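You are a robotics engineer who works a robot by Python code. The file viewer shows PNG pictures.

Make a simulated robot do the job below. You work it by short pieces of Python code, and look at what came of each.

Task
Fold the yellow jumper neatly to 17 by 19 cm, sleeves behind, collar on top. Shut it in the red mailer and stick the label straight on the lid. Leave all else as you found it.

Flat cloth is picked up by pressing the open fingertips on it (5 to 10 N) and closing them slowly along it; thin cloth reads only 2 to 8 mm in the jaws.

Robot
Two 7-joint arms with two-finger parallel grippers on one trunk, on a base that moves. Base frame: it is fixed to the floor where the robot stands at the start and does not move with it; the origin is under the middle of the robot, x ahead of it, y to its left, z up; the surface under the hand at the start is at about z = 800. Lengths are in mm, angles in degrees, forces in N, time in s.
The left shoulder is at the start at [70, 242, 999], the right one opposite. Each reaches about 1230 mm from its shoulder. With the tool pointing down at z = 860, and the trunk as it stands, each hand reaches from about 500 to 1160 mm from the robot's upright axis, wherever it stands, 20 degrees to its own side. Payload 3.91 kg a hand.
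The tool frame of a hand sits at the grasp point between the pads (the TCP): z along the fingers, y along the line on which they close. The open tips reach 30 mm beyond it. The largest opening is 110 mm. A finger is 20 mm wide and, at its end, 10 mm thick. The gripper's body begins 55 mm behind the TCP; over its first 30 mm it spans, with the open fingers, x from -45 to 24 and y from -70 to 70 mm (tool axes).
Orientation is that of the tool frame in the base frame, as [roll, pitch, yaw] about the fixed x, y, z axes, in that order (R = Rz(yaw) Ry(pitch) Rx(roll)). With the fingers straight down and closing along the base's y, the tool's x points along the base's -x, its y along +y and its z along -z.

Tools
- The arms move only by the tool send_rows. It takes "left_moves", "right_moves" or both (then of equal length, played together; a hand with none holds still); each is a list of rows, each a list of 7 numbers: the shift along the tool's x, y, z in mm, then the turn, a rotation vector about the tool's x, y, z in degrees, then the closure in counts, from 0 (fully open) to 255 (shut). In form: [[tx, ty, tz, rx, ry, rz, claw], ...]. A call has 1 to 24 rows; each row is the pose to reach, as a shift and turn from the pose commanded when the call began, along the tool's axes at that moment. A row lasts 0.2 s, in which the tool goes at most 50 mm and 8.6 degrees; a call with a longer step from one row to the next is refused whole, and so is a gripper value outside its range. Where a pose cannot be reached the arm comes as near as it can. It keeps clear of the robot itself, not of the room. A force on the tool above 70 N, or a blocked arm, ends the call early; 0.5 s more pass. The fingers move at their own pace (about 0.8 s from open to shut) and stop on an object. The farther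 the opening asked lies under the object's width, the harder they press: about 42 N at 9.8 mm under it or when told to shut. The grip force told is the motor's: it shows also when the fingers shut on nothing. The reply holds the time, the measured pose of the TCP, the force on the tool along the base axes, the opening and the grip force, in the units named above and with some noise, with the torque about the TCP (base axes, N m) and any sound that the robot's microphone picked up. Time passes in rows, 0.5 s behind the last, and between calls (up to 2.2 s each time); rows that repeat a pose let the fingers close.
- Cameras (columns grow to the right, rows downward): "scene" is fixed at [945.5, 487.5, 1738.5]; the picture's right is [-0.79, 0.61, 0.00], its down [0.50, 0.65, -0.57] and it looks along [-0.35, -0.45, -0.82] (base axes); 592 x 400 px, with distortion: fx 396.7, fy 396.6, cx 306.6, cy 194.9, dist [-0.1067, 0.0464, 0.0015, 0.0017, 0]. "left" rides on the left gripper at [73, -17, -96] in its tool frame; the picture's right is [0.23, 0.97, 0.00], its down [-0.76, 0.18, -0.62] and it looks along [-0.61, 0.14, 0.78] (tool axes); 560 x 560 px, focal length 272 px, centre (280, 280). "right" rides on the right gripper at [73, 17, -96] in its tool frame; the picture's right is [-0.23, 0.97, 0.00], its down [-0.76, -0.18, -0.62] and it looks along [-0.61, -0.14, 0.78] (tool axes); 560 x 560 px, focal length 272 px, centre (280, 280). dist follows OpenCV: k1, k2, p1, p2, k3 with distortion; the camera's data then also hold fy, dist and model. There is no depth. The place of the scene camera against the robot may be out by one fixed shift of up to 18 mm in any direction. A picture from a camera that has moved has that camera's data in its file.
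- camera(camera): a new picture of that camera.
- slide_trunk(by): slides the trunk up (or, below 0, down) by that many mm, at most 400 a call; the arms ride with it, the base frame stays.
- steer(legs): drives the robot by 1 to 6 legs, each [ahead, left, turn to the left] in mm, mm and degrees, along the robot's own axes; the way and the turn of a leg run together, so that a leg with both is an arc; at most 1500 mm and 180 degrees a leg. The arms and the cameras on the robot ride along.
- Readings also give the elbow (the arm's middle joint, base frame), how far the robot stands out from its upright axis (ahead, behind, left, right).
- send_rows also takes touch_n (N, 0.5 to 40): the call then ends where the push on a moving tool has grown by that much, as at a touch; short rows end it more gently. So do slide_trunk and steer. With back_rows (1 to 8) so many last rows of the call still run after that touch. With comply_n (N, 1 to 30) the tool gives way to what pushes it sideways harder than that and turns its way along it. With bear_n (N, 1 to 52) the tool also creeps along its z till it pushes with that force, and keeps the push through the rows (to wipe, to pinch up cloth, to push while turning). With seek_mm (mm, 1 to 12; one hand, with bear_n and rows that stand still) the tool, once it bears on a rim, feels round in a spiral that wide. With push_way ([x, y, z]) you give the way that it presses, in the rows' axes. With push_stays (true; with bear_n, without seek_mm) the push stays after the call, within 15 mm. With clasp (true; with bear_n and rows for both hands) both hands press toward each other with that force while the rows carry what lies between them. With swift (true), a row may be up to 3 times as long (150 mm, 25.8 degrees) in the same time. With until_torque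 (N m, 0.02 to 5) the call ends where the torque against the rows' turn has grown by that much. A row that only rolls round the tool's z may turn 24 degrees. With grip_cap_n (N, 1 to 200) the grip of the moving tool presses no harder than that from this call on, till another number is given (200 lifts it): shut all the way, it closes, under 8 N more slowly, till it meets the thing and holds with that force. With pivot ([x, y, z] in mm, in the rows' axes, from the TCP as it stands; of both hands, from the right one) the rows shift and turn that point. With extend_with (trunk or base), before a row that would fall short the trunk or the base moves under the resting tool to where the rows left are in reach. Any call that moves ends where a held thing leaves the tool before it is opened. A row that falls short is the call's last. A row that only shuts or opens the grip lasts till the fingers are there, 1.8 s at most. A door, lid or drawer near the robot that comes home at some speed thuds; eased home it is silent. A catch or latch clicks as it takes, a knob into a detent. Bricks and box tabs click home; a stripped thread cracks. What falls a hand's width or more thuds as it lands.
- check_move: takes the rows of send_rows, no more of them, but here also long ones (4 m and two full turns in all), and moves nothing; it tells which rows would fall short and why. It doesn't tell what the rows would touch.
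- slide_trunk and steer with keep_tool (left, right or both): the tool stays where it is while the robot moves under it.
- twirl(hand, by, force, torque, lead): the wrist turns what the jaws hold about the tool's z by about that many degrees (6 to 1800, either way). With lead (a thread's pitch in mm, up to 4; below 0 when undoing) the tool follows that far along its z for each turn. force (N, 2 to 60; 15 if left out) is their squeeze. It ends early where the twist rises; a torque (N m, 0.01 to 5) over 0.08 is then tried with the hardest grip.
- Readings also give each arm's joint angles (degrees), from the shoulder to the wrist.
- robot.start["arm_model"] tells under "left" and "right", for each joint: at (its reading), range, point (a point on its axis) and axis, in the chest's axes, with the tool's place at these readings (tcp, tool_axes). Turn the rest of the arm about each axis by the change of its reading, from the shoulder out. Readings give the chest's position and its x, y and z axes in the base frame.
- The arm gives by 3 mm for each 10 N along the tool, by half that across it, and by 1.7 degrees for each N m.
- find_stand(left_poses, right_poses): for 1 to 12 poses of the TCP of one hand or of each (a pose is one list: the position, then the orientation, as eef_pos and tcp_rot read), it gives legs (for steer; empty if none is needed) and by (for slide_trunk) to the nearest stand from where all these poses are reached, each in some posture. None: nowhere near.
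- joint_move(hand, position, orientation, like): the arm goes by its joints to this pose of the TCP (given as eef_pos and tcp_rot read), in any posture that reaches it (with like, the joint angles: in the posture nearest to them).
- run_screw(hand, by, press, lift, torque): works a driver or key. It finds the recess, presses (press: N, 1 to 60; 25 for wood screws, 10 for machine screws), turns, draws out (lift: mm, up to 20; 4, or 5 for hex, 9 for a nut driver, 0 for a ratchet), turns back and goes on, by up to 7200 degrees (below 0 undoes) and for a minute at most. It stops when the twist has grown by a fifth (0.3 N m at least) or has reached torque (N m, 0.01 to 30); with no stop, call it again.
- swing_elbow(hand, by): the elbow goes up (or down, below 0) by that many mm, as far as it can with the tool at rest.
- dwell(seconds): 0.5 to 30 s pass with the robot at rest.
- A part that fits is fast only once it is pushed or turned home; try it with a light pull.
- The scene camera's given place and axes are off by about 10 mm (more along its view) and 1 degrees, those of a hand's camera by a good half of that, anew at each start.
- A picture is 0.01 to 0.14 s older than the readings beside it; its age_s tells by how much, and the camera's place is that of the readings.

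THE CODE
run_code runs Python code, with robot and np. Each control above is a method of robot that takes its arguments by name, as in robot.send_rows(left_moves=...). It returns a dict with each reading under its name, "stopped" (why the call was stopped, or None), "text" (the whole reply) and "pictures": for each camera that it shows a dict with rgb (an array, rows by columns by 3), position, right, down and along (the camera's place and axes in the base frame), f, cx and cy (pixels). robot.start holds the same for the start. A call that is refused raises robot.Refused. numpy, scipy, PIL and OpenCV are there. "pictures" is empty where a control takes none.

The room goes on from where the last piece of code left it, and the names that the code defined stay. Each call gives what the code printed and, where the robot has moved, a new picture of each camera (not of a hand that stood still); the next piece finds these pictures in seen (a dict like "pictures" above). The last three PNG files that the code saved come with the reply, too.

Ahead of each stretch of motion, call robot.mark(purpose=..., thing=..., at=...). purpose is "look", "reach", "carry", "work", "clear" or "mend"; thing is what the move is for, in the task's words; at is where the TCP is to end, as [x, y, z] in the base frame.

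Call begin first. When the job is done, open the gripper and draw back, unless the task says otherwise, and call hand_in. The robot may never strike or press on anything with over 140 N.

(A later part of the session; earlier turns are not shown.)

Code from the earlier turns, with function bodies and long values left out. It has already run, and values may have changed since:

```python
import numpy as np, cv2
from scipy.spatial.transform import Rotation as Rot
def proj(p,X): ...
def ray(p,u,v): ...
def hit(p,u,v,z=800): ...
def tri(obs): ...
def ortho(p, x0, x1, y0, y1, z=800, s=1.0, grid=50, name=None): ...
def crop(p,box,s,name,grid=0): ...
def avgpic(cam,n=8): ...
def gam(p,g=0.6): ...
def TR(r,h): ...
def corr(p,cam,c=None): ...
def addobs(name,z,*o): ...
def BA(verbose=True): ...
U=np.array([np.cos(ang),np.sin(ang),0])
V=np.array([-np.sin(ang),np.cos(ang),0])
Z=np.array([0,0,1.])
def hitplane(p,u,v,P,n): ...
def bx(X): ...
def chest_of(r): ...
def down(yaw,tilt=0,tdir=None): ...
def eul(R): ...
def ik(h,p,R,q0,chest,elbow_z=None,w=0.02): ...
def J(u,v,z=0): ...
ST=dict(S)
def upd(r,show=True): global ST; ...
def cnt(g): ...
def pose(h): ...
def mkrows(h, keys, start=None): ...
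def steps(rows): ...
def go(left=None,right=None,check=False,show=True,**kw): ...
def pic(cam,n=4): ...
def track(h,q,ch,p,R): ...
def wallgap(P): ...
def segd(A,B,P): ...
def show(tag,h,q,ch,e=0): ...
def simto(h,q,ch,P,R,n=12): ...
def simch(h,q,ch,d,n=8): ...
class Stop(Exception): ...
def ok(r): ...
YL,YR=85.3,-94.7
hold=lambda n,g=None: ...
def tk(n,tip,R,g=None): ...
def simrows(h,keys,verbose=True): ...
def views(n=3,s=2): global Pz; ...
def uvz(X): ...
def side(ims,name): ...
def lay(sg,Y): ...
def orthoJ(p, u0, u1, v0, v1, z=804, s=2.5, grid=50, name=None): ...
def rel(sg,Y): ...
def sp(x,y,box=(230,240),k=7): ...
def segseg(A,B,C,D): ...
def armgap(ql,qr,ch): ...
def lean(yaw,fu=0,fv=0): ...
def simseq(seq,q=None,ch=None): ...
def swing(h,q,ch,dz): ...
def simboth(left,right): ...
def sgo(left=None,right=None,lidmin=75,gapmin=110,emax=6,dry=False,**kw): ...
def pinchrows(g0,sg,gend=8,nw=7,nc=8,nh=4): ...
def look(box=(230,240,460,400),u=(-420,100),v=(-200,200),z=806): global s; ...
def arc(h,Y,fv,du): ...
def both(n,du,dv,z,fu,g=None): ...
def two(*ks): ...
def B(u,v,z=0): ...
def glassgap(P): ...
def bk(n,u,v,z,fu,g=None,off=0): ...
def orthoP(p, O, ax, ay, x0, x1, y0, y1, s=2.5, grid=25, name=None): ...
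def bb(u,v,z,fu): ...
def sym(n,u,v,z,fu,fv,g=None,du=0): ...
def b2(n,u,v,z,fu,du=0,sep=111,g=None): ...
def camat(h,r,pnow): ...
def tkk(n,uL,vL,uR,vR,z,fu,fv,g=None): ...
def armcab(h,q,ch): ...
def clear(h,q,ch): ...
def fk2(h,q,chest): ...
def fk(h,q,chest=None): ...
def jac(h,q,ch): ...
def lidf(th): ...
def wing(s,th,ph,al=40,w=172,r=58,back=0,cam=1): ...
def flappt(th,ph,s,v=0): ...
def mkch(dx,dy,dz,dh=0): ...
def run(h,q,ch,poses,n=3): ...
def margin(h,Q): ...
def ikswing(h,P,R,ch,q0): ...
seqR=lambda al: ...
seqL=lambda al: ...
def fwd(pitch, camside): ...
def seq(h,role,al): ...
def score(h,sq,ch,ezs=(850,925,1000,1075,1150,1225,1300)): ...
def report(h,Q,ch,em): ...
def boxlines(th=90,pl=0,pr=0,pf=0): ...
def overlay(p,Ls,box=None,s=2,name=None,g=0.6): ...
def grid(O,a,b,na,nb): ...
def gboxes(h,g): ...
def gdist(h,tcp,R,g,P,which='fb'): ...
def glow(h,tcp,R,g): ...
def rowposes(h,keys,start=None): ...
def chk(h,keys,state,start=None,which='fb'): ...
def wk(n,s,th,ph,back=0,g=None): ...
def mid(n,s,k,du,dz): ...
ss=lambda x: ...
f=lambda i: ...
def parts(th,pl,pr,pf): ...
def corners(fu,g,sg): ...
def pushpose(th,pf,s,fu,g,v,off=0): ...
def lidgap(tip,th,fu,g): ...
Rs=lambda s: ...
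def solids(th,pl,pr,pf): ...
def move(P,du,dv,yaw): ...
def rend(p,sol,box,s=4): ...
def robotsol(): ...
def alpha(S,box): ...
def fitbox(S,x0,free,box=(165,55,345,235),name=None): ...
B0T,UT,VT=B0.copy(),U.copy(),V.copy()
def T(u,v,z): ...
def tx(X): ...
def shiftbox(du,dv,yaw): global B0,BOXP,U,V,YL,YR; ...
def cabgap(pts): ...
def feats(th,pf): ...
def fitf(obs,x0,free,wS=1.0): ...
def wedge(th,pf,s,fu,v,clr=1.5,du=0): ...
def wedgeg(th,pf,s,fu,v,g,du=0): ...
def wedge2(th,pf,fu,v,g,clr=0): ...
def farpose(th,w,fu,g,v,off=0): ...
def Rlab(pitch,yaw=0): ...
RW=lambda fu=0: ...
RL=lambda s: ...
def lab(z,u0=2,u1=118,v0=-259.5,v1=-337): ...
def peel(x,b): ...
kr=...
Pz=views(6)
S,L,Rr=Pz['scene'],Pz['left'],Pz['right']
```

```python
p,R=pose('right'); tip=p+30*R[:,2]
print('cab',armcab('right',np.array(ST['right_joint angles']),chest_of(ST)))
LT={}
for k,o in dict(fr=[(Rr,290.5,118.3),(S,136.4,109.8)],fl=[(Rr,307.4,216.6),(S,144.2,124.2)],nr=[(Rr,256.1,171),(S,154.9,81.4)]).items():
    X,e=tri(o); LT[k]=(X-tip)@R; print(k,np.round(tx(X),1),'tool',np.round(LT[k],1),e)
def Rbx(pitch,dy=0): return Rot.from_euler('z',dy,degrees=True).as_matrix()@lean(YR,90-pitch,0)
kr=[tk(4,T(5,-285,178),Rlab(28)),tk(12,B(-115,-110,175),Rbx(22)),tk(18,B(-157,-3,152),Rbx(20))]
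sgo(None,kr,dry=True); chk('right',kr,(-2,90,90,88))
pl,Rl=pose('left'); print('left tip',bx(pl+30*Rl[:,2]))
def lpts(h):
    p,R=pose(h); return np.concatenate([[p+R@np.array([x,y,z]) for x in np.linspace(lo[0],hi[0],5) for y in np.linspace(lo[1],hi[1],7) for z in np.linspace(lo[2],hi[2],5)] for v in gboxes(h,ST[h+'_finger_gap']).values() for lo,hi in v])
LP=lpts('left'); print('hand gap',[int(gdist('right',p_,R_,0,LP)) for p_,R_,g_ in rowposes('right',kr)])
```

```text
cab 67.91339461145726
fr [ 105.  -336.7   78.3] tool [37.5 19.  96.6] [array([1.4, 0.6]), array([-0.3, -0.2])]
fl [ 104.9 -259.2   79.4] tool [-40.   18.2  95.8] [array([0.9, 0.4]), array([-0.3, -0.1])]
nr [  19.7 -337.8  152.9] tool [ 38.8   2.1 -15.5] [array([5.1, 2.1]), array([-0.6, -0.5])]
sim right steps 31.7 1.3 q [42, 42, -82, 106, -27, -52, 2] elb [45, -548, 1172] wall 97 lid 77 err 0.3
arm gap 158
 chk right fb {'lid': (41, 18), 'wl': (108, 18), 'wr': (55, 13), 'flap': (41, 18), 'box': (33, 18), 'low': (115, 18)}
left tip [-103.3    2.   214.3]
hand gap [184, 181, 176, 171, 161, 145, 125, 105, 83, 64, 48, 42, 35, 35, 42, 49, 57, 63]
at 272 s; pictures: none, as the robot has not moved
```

```python
kr=[tk(4,T(0,-280,174),Rlab(28)),tk(11,B(-140,-125,168),Rbx(22)),tk(18,B(-146,-2.5,152),Rbx(20))]
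Q,em=run('right',np.array(ST['right_joint angles']),chest_of(ST),[(k[1]+30*k[2][:,2],k[2]) for k in kr],4); print([int(armcab('right',q,chest_of(ST))) for q in Q])
print('hand gap',[int(gdist('right',p_,R_,0,LP)) for p_,R_,g_ in rowposes('right',kr)])
print('far end z',[int((p_+30*R_[:,2]+R_@np.array([0,21,96]))[2]-800) for p_,R_,g_ in rowposes('right',kr)])
out,g=simboth(None,kr); assert out['right'][0]>=95 and g>=110 and out['right'][3][0]<50
robot.mark(purpose='carry',thing='label',at=(B(-156,-1.4,104)-30*Rbx(20)[:,2]).tolist())
ok(go(None,kr))
Pz=views(6); S,L,Rr=Pz['scene'],Pz['left'],Pz['right']
side([crop(gam(S),(170,60,340,225),4.5,None),crop(Rr,(150,20,450,340),2.3,None)],'a.png')
crop(L,(90,0,560,300),2.5,'b.png',20)
```

```text
[67, 70, 73, 77, 81, 110, 141, 174, 207, 221, 234, 245, 255]
hand gap [183, 179, 173, 166, 155, 139, 123, 104, 89, 77, 66, 54, 47, 47, 50, 53, 56, 58]
far end z [88, 98, 106, 110, 111, 112, 113, 113, 113, 113, 112, 111, 110, 108, 106, 104, 102, 99]
sim right steps 36.4 1.2 q [43, 41, -82, 104, -26, -51, 1] elb [51, -544, 1171] wall 97 lid 83 err 0.3
arm gap 162
t 275.6 stopped: None
  left [632.0, -200.3, 1044.5] [-179.9, 5.3, 176.6] F [0.3, 0.4, 0.7] gap 0.0 30.6 q [66, 15, -82, 80, 62, -86, 76] elb [478.0, 290.0, 1281.0]
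  right [562.0, -200.7, 961.8] [-109.8, 0.1, -92.9] F [1.0, 0.0, -0.4] gap 0.0 38.8 q [41, 41, -81, 104, -27, -51, 1] elb [40.0, -535.0, 1168.0]
   right joints allow a turn about the tool's z of: [230.0, -220.0] | robot x, y, heading: [-153.2, 110.2, -15.7] | stops so far: 2
at 276 s; pictures: scene, right, a.png, b.png
```

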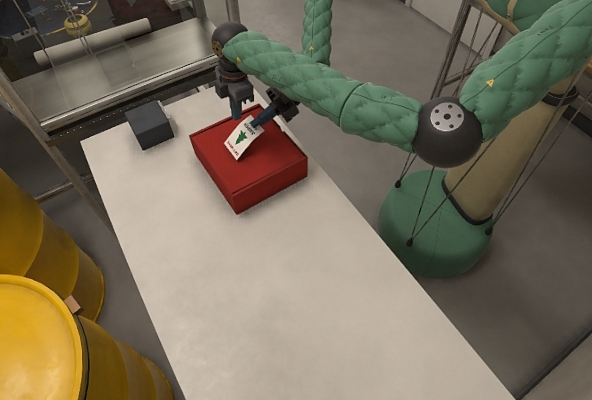

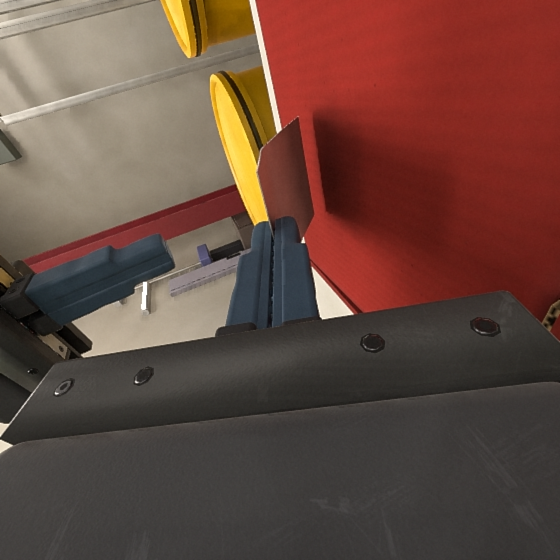

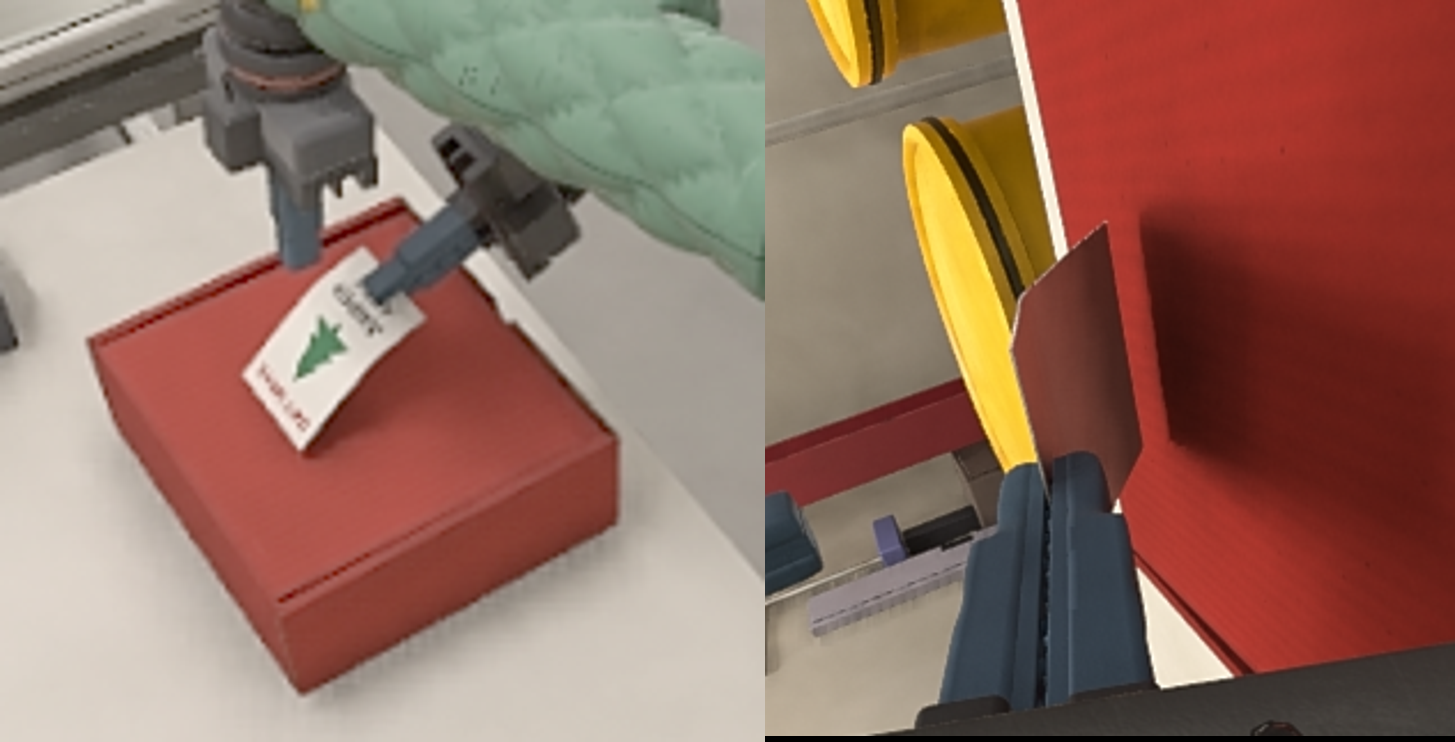

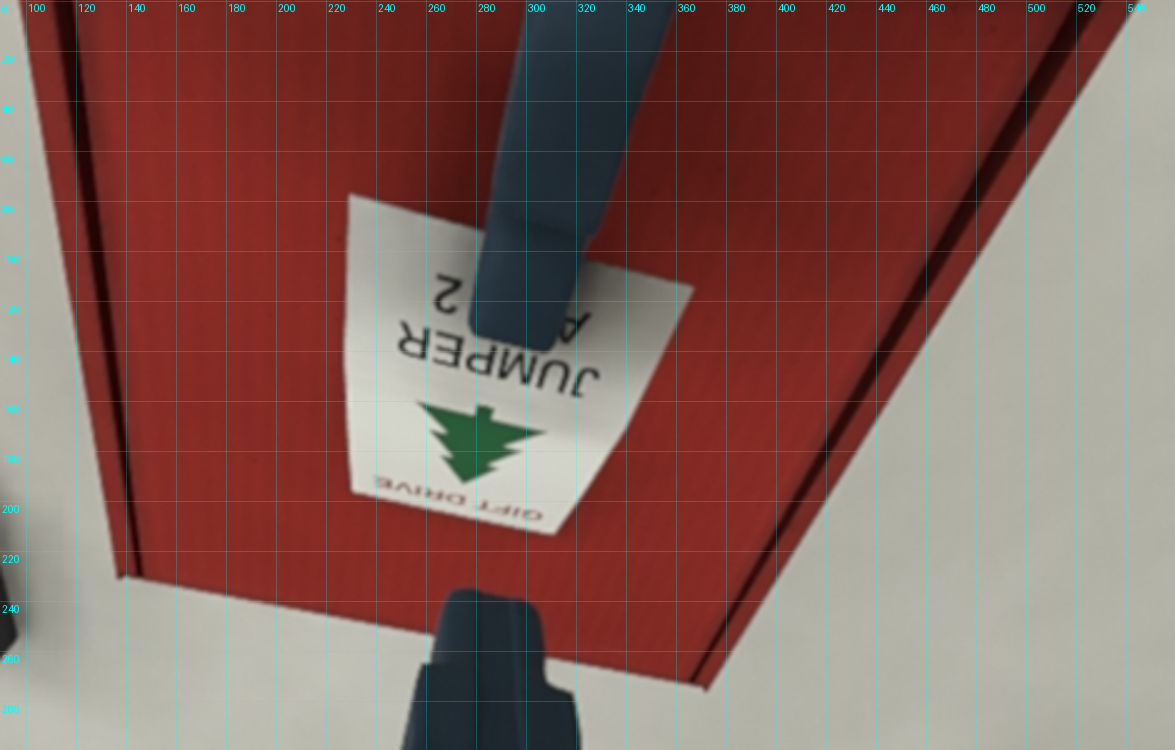

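```python
p,R=pose('right'); tip=p+30*R[:,2]; print('tip',bx(tip))
for k,o in dict(fr=[(L,229.8,196.5),(Rr,150+(1106-765)/2.3-.5,20+222/2.3-.5),(S,170+241/4.5-.5,60+373/4.5-.5)],fl=[(L,311.5,214),(Rr,150+(1143-765)/2.3-.5,20+445/2.3-.5),(S,170+303/4.5-.5,60+453/4.5-.5)],
   nr=[(L,228.8,76.5),(Rr,150+(1011-765)/2.3-.5,20+352/2.3-.5),(S,170+363/4.5-.5,60+246/4.5-.5)],nl=[(L,367.6,114.2),(S,170+428/4.5-.5,60+317/4.5-.5)]).items():
    X,e=tri(o); print(k,bx(X),e)
for z in (97,): print([bx(hit(L,u,v,800+z)) for u,v in ((229.8,196.5),(311.5,214))])
for z in (157,): print([bx(hit(L,u,v,800+z)) for u,v in ((228.8,76.5),(367.6,114.2))])
print('box',[bx(hit(L,u,v,890)) for u,v in ((136,231),(96.5,0),(372.3,276),(547,0),(146,230.8),(365,272.5))])
```

```text
tip [-147.7   -1.9  151.6]
fr [-66.4 -41.   97.8] [array([ 0.9, -0.6]), array([-0.8, -0.9]), array([-0.1,  0. ])]
fl [-66.5  36.6  97. ] [array([ 0.4, -1.2]), array([0.6, 1.5]), array([-0.8, -0.2])]
nr [-163.4  -41.4  155.9] [array([0.7, 1.3]), array([ 1.7, -0.1]), array([-0. , -0.3])]
nl [-164.3   35.4  156.6] [array([ 0.7, -0.7]), array([-0.2,  0. ])]
[array([-65.2, -41.9,  97. ]), array([-65.2,  36.5,  97. ])]
[array([-164. ,  -41.6,  157. ]), array([-164. ,   35.1,  157. ])]
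box [array([   0.8, -136.6,   90. ]), array([-174.2, -136. ,   90. ]), array([  1.2, 132.5,  90. ]), array([-233.3,  133.7,   90. ]), array([  -1.9, -126.1,   90. ]), array([ -1.9, 121.8,  90. ])]
at 276 s; pictures: none, as the robot has not moved
```

```python
def lidz(u): return 93.5+u*np.tan(np.radians(2.3))
def lay(h): return B(-60-np.sqrt(98.1**2-h**2),-0.9,lidz(-60)+h)
kr=[tk(3,lay(55),Rbx(20,-.4))]+[tk(n_,lay(h),Rbx(20,-.4)) for n_,h in ((5,46),(7,35),(9,24),(12,14))]+[tk(16,lay(14),Rbx(20,-.4))]
kl=[tk(5,B(-92,-1.7,192),RW(3),0),tk(11,B(-73,-1.7,128),RW(0),0),tk(16,B(-72,-1.7,lidz(-72)+6),RW(0),0)]
chk('right',kr,(-2.3,90,90,88))
PL=rowposes('left',kl); PR=rowposes('right',kr)
def lpts2(h,p,R,g): return np.concatenate([[p+R@np.array([x,y,z]) for x in np.linspace(lo[0],hi[0],5) for y in np.linspace(lo[1],hi[1],7) for z in np.linspace(lo[2],hi[2],5)] for v in gboxes(h,g).values() for lo,hi in v])
print('hand gap',[int(gdist('right',b[0],b[1],0,lpts2('left',*a))) for a,b in zip(PL,PR)])
sgo(kl,kr,dry=True)
```

```text
chk right fb {'lid': (10, 12), 'wl': (82, 12), 'wr': (58, 12), 'flap': (20, 12), 'box': (13, 10), 'low': (68, 12)}
hand gap [58, 57, 56, 57, 60, 63, 62, 60, 59, 57, 56, 53, 50, 48, 46, 46]
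sim left steps 13.0 0.7 q [62, 9, -83, 62, 64, -79, 67] elb [457, 238, 1237] wall 457 lid 75 err 0.2
sim right steps 6.2 0.2 q [39, 39, -81, 101, -32, -49, 4] elb [36, -527, 1145] wall 291 lid 172 err 0.0
arm gap 163
at 276 s; pictures: none, as the robot has not moved
```

```python
robot.mark(purpose='carry',thing='label',at=kr[-1][1].tolist())
sgo(kl,kr,lidmin=0)
Pz=views(6); S,L,Rr=Pz['scene'],Pz['left'],Pz['right']
side([crop(gam(S),(170,60,340,225),4.5,None),crop(Rr,(150,20,450,340),2.3,None)],'a.png')
orthoP(gam(L),B(0,0,90),-V,U,-140,140,-200,15,3.6,10,'b.png')
```

```text
sim left steps 13.0 0.7 q [62, 9, -83, 62, 64, -79, 67] elb [457, 238, 1237] wall 457 lid 75 err 0.2
sim right steps 6.2 0.2 q [39, 39, -81, 101, -32, -49, 4] elb [36, -527, 1145] wall 291 lid 172 err 0.0
arm gap 163
t 279.7 stopped: None
  left [664.5, -205.9, 927.1] [179.9, 0.1, 177.1] F [0.3, 0.6, 0.0] gap 0.0 30.9 q [61, 9, -82, 62, 63, -79, 67] elb [451.0, 244.0, 1235.0]
  right [552.5, -200.4, 915.4] [-110.1, -0.2, -92.8] F [0.6, 0.1, -0.3] gap 0.0 38.7 q [38, 39, -80, 100, -31, -49, 3] elb [29.0, -522.0, 1146.0]
   left joints allow a turn about the tool's z of: [240.0, -110.0] | right joints allow a turn about the tool's z of: [240.0, -220.0] | robot x, y, heading: [-153.2, 110.2, -15.7] | stops so far: 2
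at 280 s; pictures: scene, right, left, a.png, b.png
```

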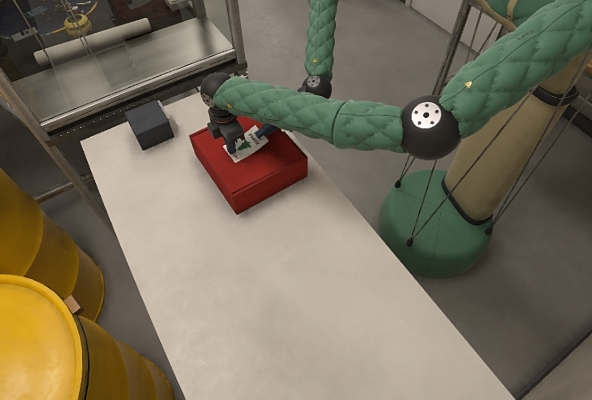

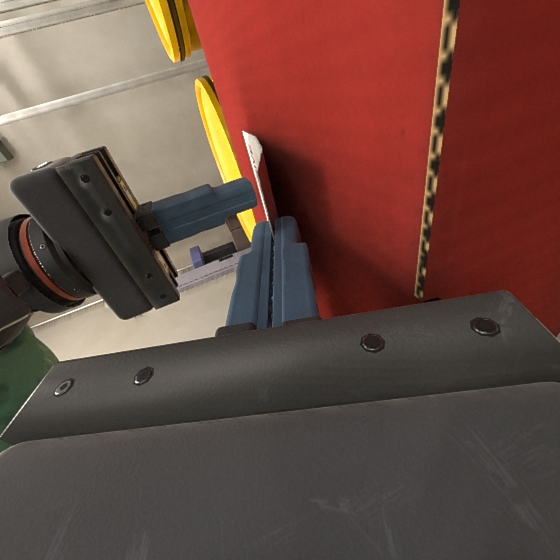

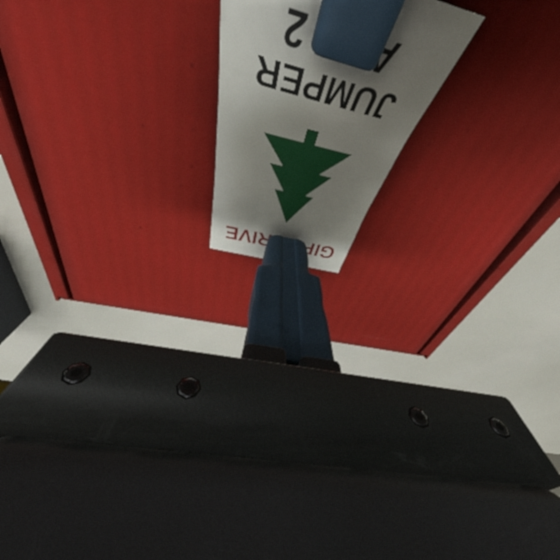

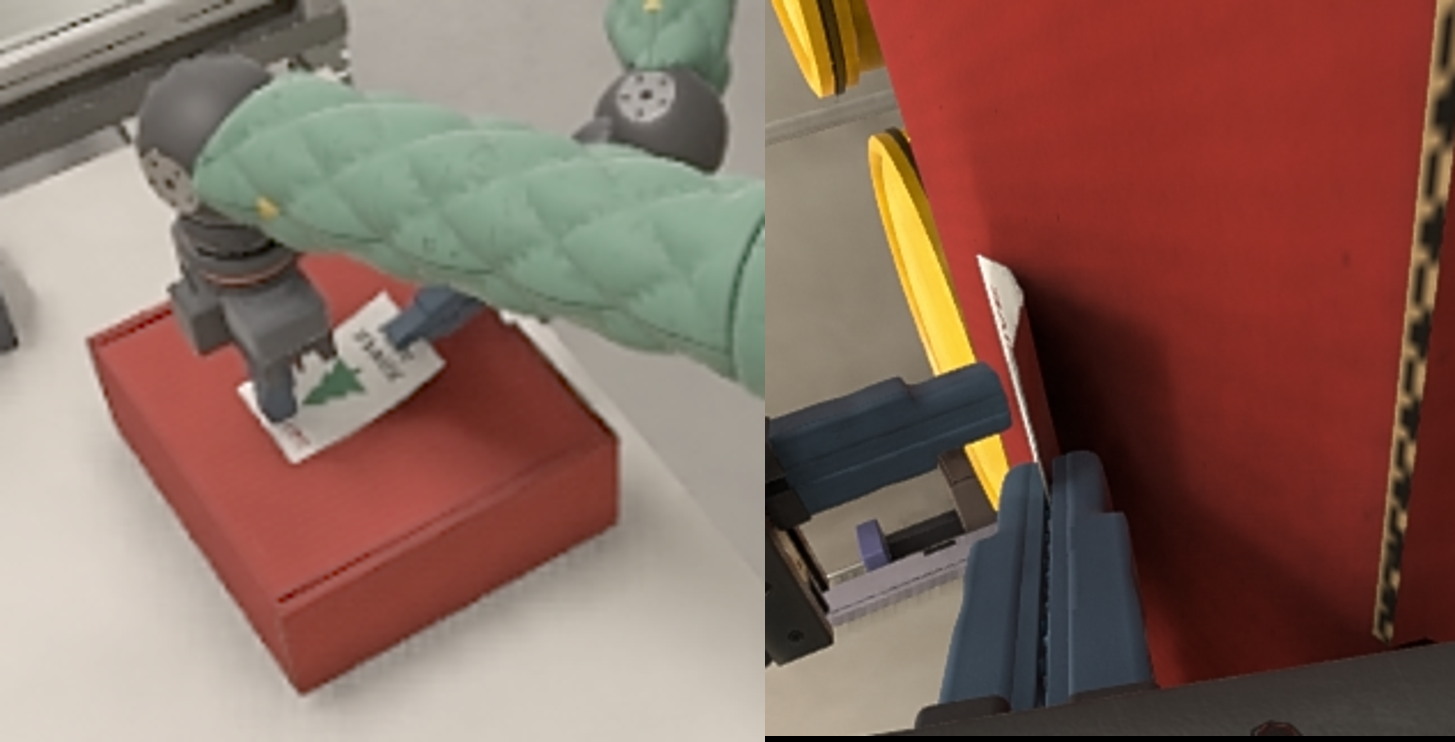

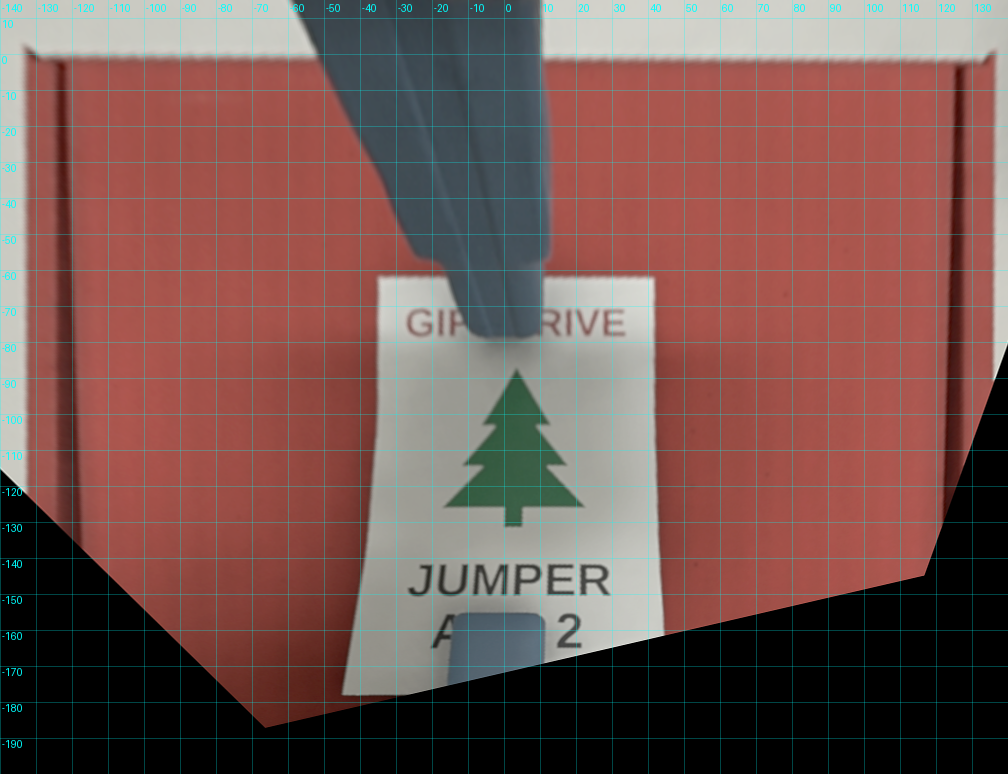

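```python
robot.mark(purpose='work',thing='label',at=(pose('left')[0]-6*Z).tolist())
ok(go(hold(8),None,bear_n=7,push_stays=True))
pl,Rl=pose('left'); print('left tip',bx(pl+30*Rl[:,2]))
p,R=pose('right'); tip=p+30*R[:,2]; print('right tip',bx(tip))
kr=[tk(3,tip+3.5*Z,R,14),tk(7,tip+6*Z-36*U,R,14),tk(11,B(-252,-1.7,112),Rbx(18),14),tk(15,B(-256,-1.7,66),Rbx(12),14),tk(18,B(-243.8,-1.7,58),Rbx(10),14)]
chk('right',kr,(-2.3,90,90,88)); chk('right',kr[:4],(-2.3,90,90,88)); sgo(None,kr,dry=True)
Pz=views(4); L=Pz['left']; orthoP(gam(L),B(0,0,90),-V,U,-140,140,-200,15,3,10,'b.png')
```

```text
t 281.5 stopped: None
  left [664.7, -206.1, 919.8] [179.9, 0.3, 177.2] F [1.3, 1.7, 7.6] gap 0.0 30.8 q [61, 9, -82, 62, 63, -78, 66] elb [449.0, 241.0, 1231.0]
  right [552.5, -200.2, 915.3] [-110.1, -0.1, -92.9] F [0.7, 0.2, -0.4] gap 0.0 38.9 q [38, 39, -80, 100, -31, -49, 4] elb [29.0, -521.0, 1146.0]
   left joints allow a turn about the tool's z of: [240.0, -130.0] | robot x, y, heading: [-153.2, 110.2, -15.7] | stops so far: 2
left tip [-72.9  -2.1  89.8]
right tip [-157.3   -1.9  105. ]
 chk right fb {'lid': (7, 2), 'wl': (84, 1), 'wr': (58, 1), 'flap': (7, 18), 'box': (2, 18), 'low': (3, 18)}
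 chk right fb {'lid': (7, 2), 'wl': (84, 1), 'wr': (58, 1), 'flap': (12, 8), 'box': (5, 8), 'low': (15, 15)}
sim right steps 18.9 1.8 q [28, 41, -80, 100, -57, -52, 19] elb [-37, -520, 1109] wall 306 lid 188 err 0.2
arm gap 168
at 282 s; pictures: scene, left, b.png
```

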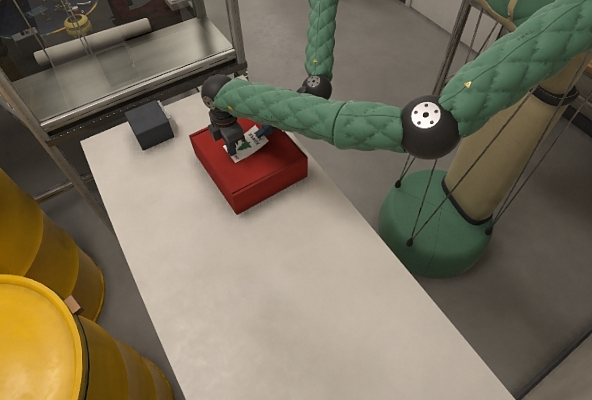

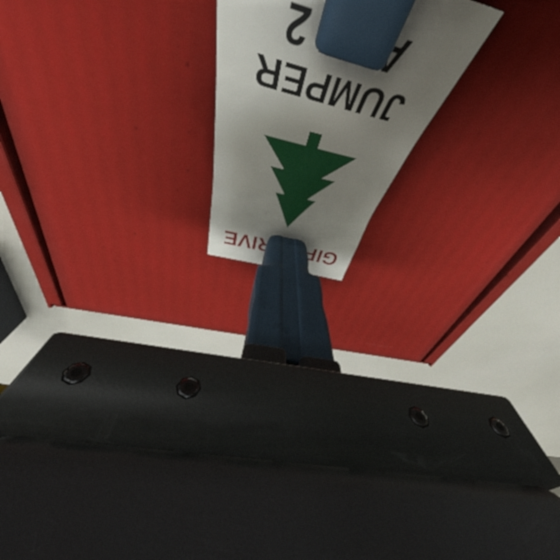

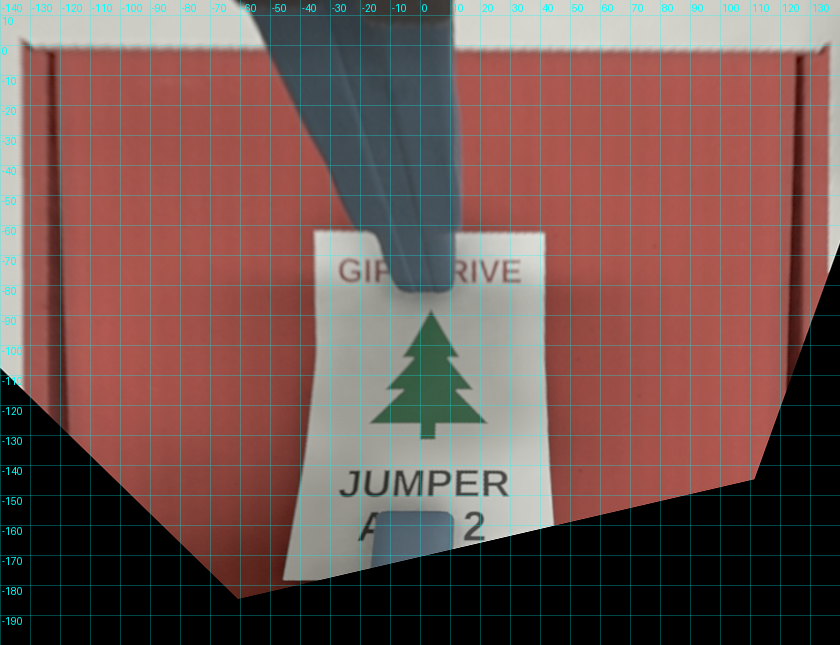

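```python
kr=[tk(3,tip+4*Z,R,14),tk(7,tip+10*Z-36*U,R,14),tk(11,B(-252,-1.7,118),Rbx(18),14),tk(15,B(-256,-1.7,70),Rbx(12),14),tk(18,B(-242.5,-1.7,61),Rbx(10),14)]
chk('right',kr[:4],(-2.3,90,90,88))
robot.mark(purpose='clear',thing='label',at=kr[-1][1].tolist())
sgo(None,kr,lidmin=0)
Pz=views(4); S,L,Rr=Pz['scene'],Pz['left'],Pz['right']
orthoP(gam(L),B(0,0,90),-V,U,-140,140,-200,15,3,10,'b.png'); crop(gam(S),(170,60,340,225),4.5,'a.png')
```

```text
chk right fb {'lid': (7, 2), 'wl': (84, 1), 'wr': (58, 1), 'flap': (16, 8), 'box': (9, 8), 'low': (19, 15)}
sim right steps 18.9 1.8 q [28, 41, -80, 101, -57, -52, 19] elb [-36, -521, 1110] wall 306 lid 188 err 0.2
arm gap 168
t 285.8 stopped: None
  left [664.7, -206.3, 919.8] [179.9, 0.3, 177.2] F [1.6, 1.9, 7.1] gap 0.0 30.4 q [61, 9, -82, 61, 63, -78, 66] elb [448.0, 240.0, 1231.0]
  right [465.0, -195.1, 865.5] [-100.1, -0.2, -92.9] F [-2.4, -0.1, -1.6] gap 14.7 0.0 q [28, 41, -80, 100, -57, -52, 19] elb [-38.0, -516.0, 1112.0]
   right joints allow a turn about the tool's z of: [310.0, -220.0] | robot x, y, heading: [-153.2, 110.2, -15.7] | stops so far: 2
at 286 s; pictures: scene, right, b.png, a.png
```

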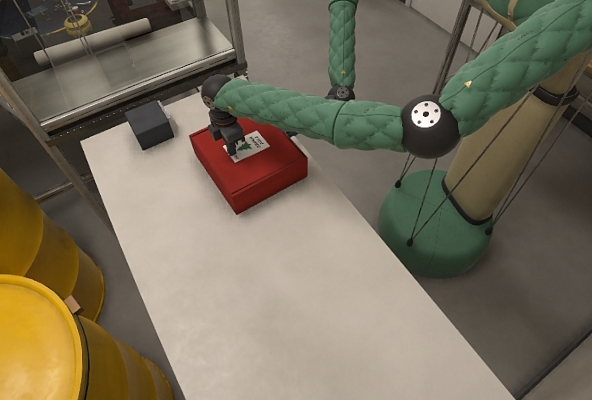

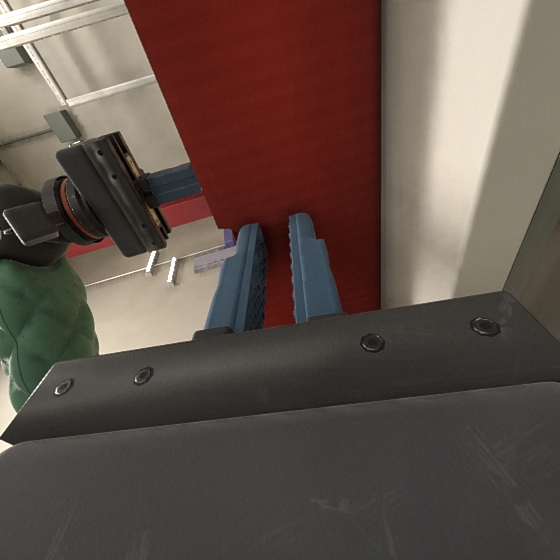

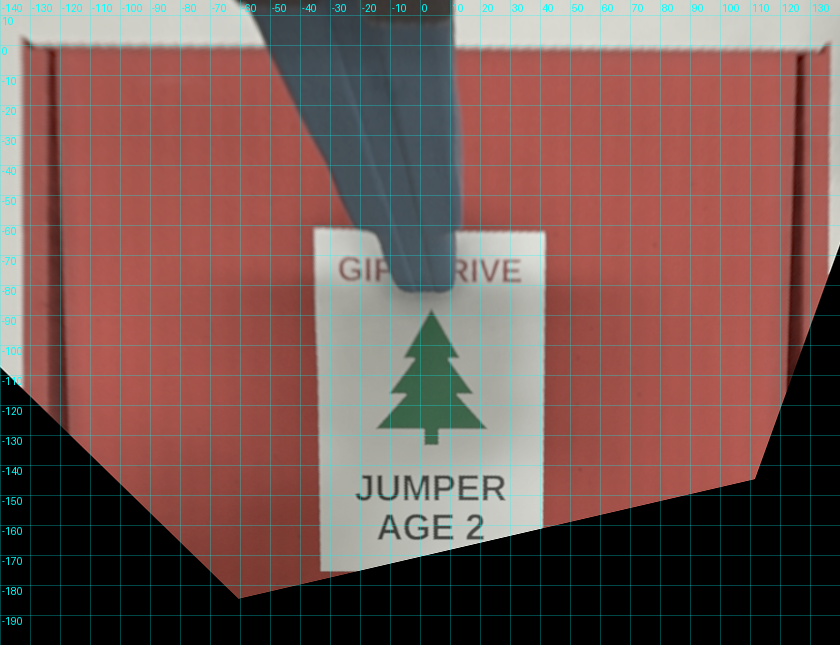

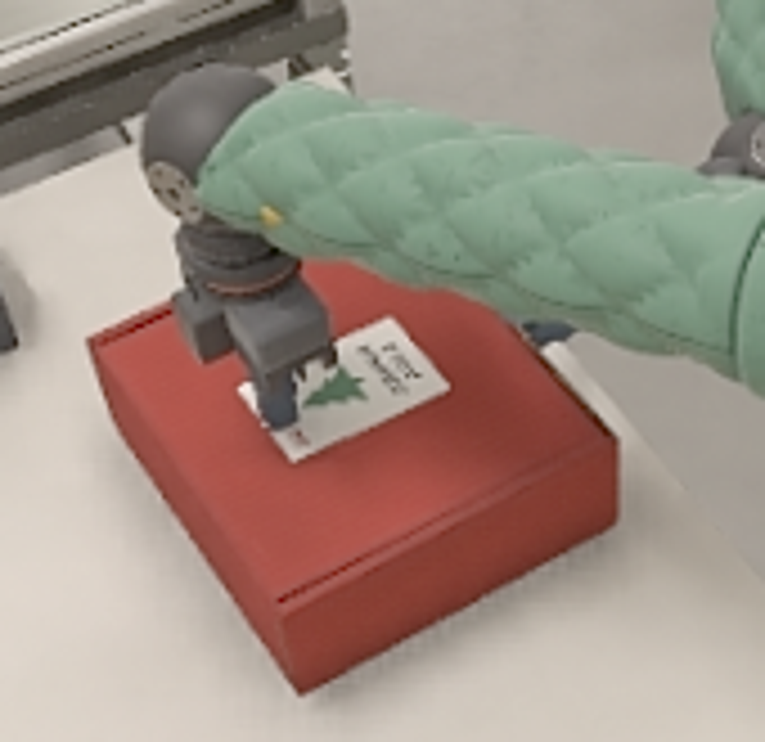

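```python
pl,Rl=pose('left'); tgt=pl-96*U-3.8*Z
robot.mark(purpose='work',thing='label',at=tgt.tolist())
kl=[(16,tgt,Rl,0),(18,tgt,Rl,0)]
kl=[(2,pl-6*U-.25*Z,Rl,0),(14,pl-90*U-3.55*Z,Rl,0)]+kl
sgo(kl,None,lidmin=0,bear_n=6)
pl,Rl=pose('left'); print('left tip',bx(pl+30*Rl[:,2]))
Pz=views(4); S,L,Rr=Pz['scene'],Pz['left'],Pz['right']
orthoP(gam(L),B(0,0,88),-V,U,-140,140,-260,15,3,10,'b.png'); crop(gam(S),(170,60,340,225),4.5,'a.png')
```

```text
sim left steps 8.5 0.0 q [58, 13, -84, 76, 59, -81, 77] elb [444, 275, 1211] wall 454 lid 77 err 0.1
arm gap 185
t 289.9 stopped: None
  left [568.1, -200.7, 917.1] [179.9, -0.1, 177.2] F [2.2, 1.6, 5.5] gap 0.0 30.3 q [57, 13, -83, 76, 59, -82, 77] elb [438.0, 281.0, 1204.0]
  right [465.0, -195.0, 866.1] [-100.1, -0.2, -92.9] F [-2.4, -0.5, -3.6] gap 14.5 0.1 q [28, 41, -80, 100, -57, -52, 19] elb [-38.0, -516.0, 1113.0]
   left joints allow a turn about the tool's z of: [250.0, -130.0] | robot x, y, heading: [-153.2, 110.2, -15.7] | stops so far: 2
left tip [-169.9   -1.5   87.1]
at 290 s; pictures: scene, left, b.png, a.png
```

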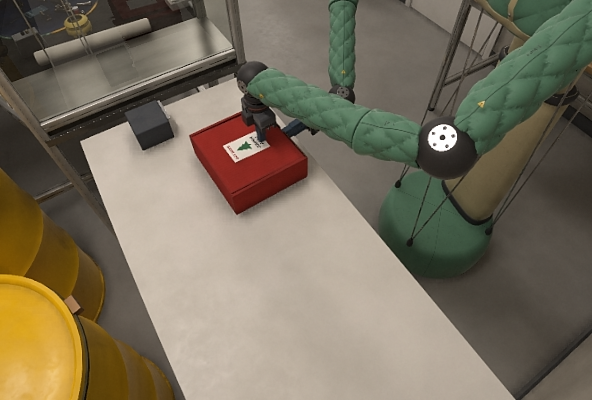

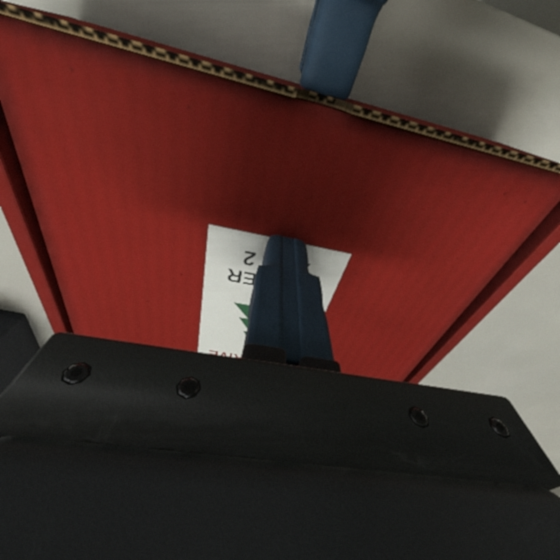

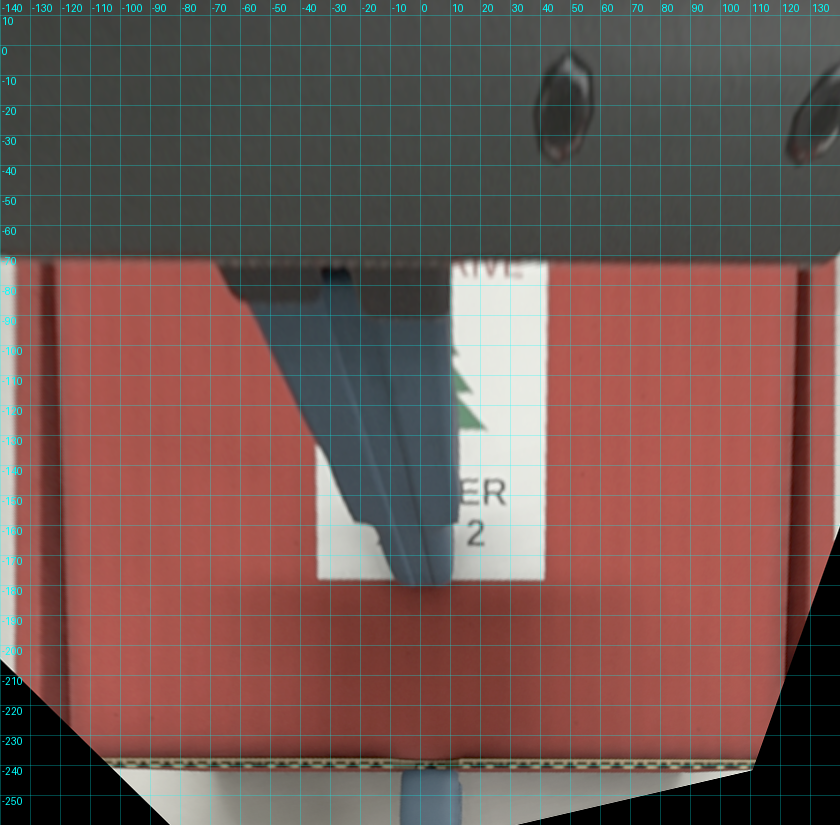

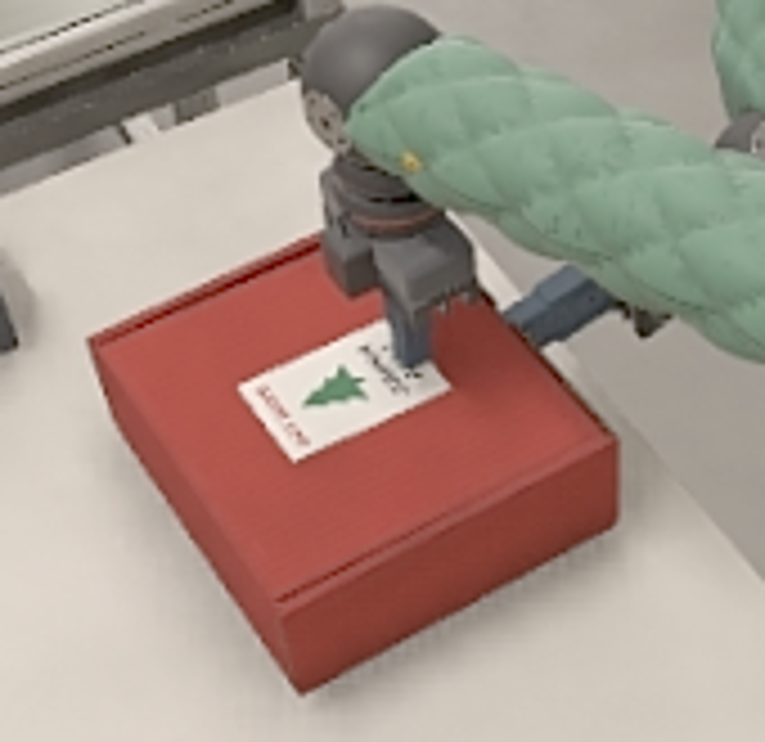

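```python
kl=[tk(2,B(-166,-1.8,97),RW(0),6),tk(5,B(-115,-3,102),RW(0),44),tk(8,B(-72,-3.3,96),RW(0),48),tk(10,B(-69,-3.3,91.5),RW(0),48)]
robot.mark(purpose='work',thing='label',at=B(-170,-3.3,117).tolist())
sgo(kl,None,lidmin=0)
pl,Rl=pose('left'); tgt=pl-101*U-3*Z
kl=[(4,pl,Rl,48),(6,pl-7*U-.2*Z,Rl,48),(17,pl-95*U-2.8*Z,Rl,48),(19,tgt,Rl,48),(21,tgt,Rl,48)]
sgo(kl,None,lidmin=0,bear_n=8)
pl,Rl=pose('left'); print('left tip',bx(pl+30*Rl[:,2]))
Pz=views(4); S,L,Rr=Pz['scene'],Pz['left'],Pz['right']
orthoP(gam(L),B(0,0,88),-V,U,-140,140,-260,15,3,10,'b.png'); crop(gam(S),(170,60,340,225),4.5,'a.png')
```

```text
sim left steps 20.5 0.1 q [60, 8, -81, 60, 62, -79, 65] elb [448, 231, 1229] wall 455 lid 71 err 0.2
arm gap 187
t 293.0 stopped: None
  left [668.9, -207.6, 920.3] [-180.0, 0.1, 177.1] F [0.2, -0.7, 1.5] gap 47.7 0.0 q [60, 8, -80, 60, 61, -79, 65] elb [445.0, 237.0, 1227.0]
  right [465.9, -195.1, 866.3] [-100.1, -0.2, -92.9] F [0.6, -0.1, -0.5] gap 15.0 0.1 q [28, 41, -80, 100, -57, -52, 19] elb [-38.0, -516.0, 1113.0]
   left joints allow a turn about the tool's z of: [240.0, -130.0] | robot x, y, heading: [-153.2, 110.2, -15.7] | stops so far: 2
sim left steps 9.9 0.0 q [57, 13, -82, 76, 58, -82, 77] elb [440, 275, 1204] wall 453 lid 71 err 0.1
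arm gap 183
t 297.4 stopped: None
  left [568.6, -202.3, 917.1] [-179.9, 0.2, 177.1] F [3.0, -0.7, 8.9] gap 47.7 0.1 q [56, 12, -81, 76, 57, -82, 76] elb [432.0, 280.0, 1196.0]
  right [465.0, -194.9, 866.7] [-99.9, -0.2, -92.9] F [-2.1, 0.0, 0.1] gap 15.0 0.5 q [28, 41, -80, 100, -57, -52, 19] elb [-38.0, -516.0, 1113.0]
   left joints allow a turn about the tool's z of: [250.0, -130.0] | robot x, y, heading: [-153.2, 110.2, -15.7] | stops so far: 2
left tip [-169.2   -3.2   87.1]
at 297 s; pictures: scene, left, b.png, a.png
```

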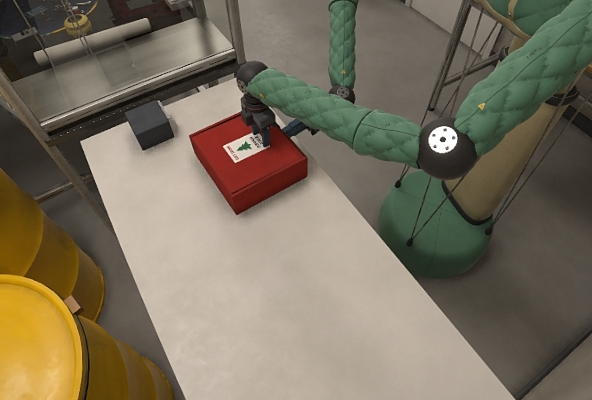

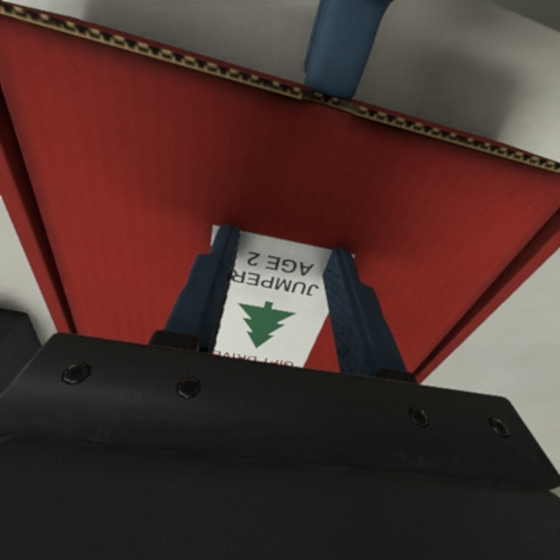

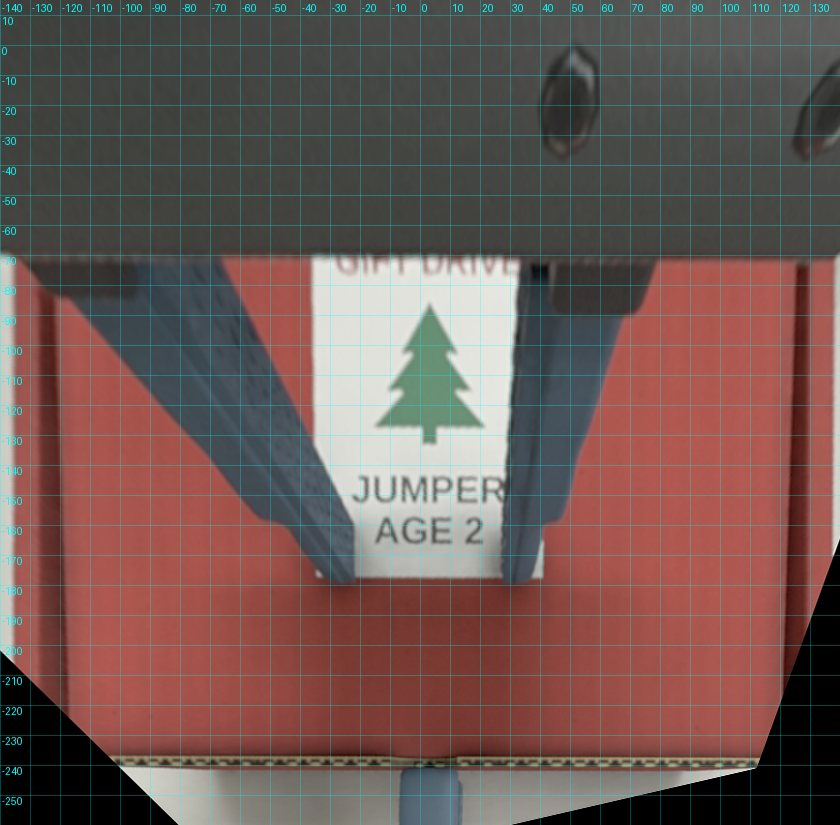

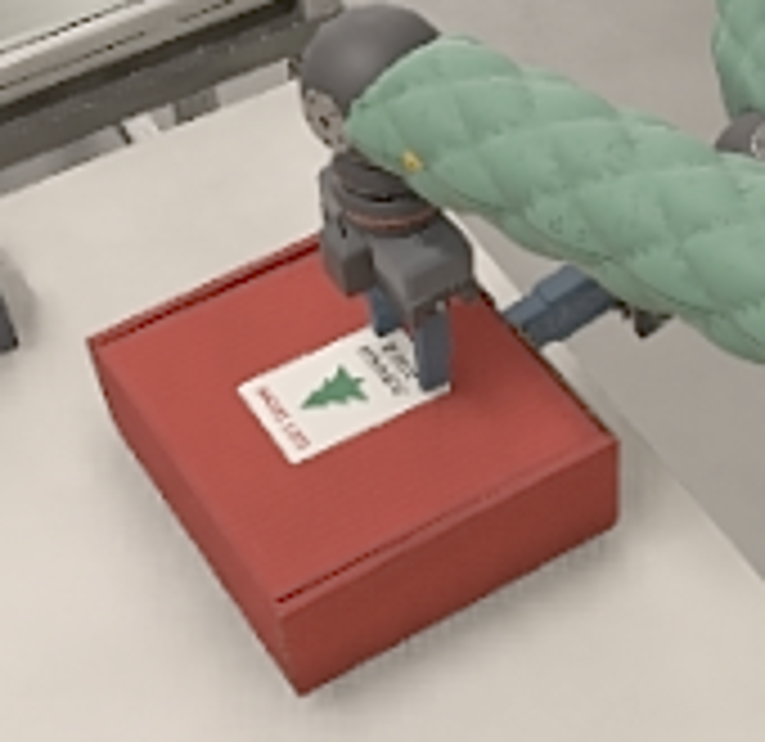

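```python
p,R=pose('right'); tip=p+30*R[:,2]
kl=[tk(2,B(-169,-3.2,101),RW(0),48),tk(7,B(-185,20,200),RW(6),90),tk(12,B(-215,60,270),RW(14),110)]
kr=[tk(2,tip-12*U+2*Z,R,15),tk(7,B(-320,-35,115),Rbx(20),60),tk(12,B(-360,-80,175),Rbx(28),110)]
chk('right',kr,(-2.3,90,90,88)); PL=rowposes('left',kl); PR=rowposes('right',kr)
print('hand gap',[int(gdist('right',b[0],b[1],b[2],lpts2('left',*a))) for a,b in zip(PL,PR)])
robot.mark(purpose='clear',thing='red mailer',at=kl[-1][1].tolist())
sgo(kl,kr,lidmin=0)
Pz=views(8); S,L,Rr=Pz['scene'],Pz['left'],Pz['right']
crop(gam(S),(110,70,330,225),4.5,'a.png'); orthoP(gam(L),B(0,0,89),-V,U,-150,150,-255,15,3.4,0,'b.png')
```

```text
chk right fb {'lid': (12, 1), 'wl': (113, 1), 'wr': (114, 1), 'flap': (12, 1), 'box': (7, 1), 'low': (7, 1)}
hand gap [68, 77, 87, 97, 107, 115, 120, 122, 121, 122, 123, 126]
sim left steps 24.1 1.8 q [63, 23, -80, 105, 51, -95, 90] elb [472, 366, 1266] wall 453 lid 172 err 0.3
sim right steps 22.0 2.6 q [33, 61, -82, 127, -25, -55, 0] elb [-116, -633, 1245] wall 370 lid 280 err 0.1
arm gap 191
t 300.4 stopped: None
  left [520.1, -137.1, 1096.8] [180.0, 13.4, 177.1] F [0.1, 0.5, 0.2] gap 108.0 0.1 q [63, 23, -80, 105, 52, -95, 90] elb [468.0, 371.0, 1261.0]
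  right [349.2, -268.7, 989.1] [-118.5, 0.3, -93.1] F [0.4, 0.1, -0.1] gap 109.8 0.0 q [34, 61, -82, 127, -24, -55, 1] elb [-116.0, -628.0, 1249.0]
   left joints allow a turn about the tool's z of: [280.0, -110.0] | right joints allow a turn about the tool's z of: [280.0, -210.0] | robot x, y, heading: [-153.2, 110.2, -15.7] | stops so far: 2
at 300 s; pictures: scene, right, left, a.png, b.png
```

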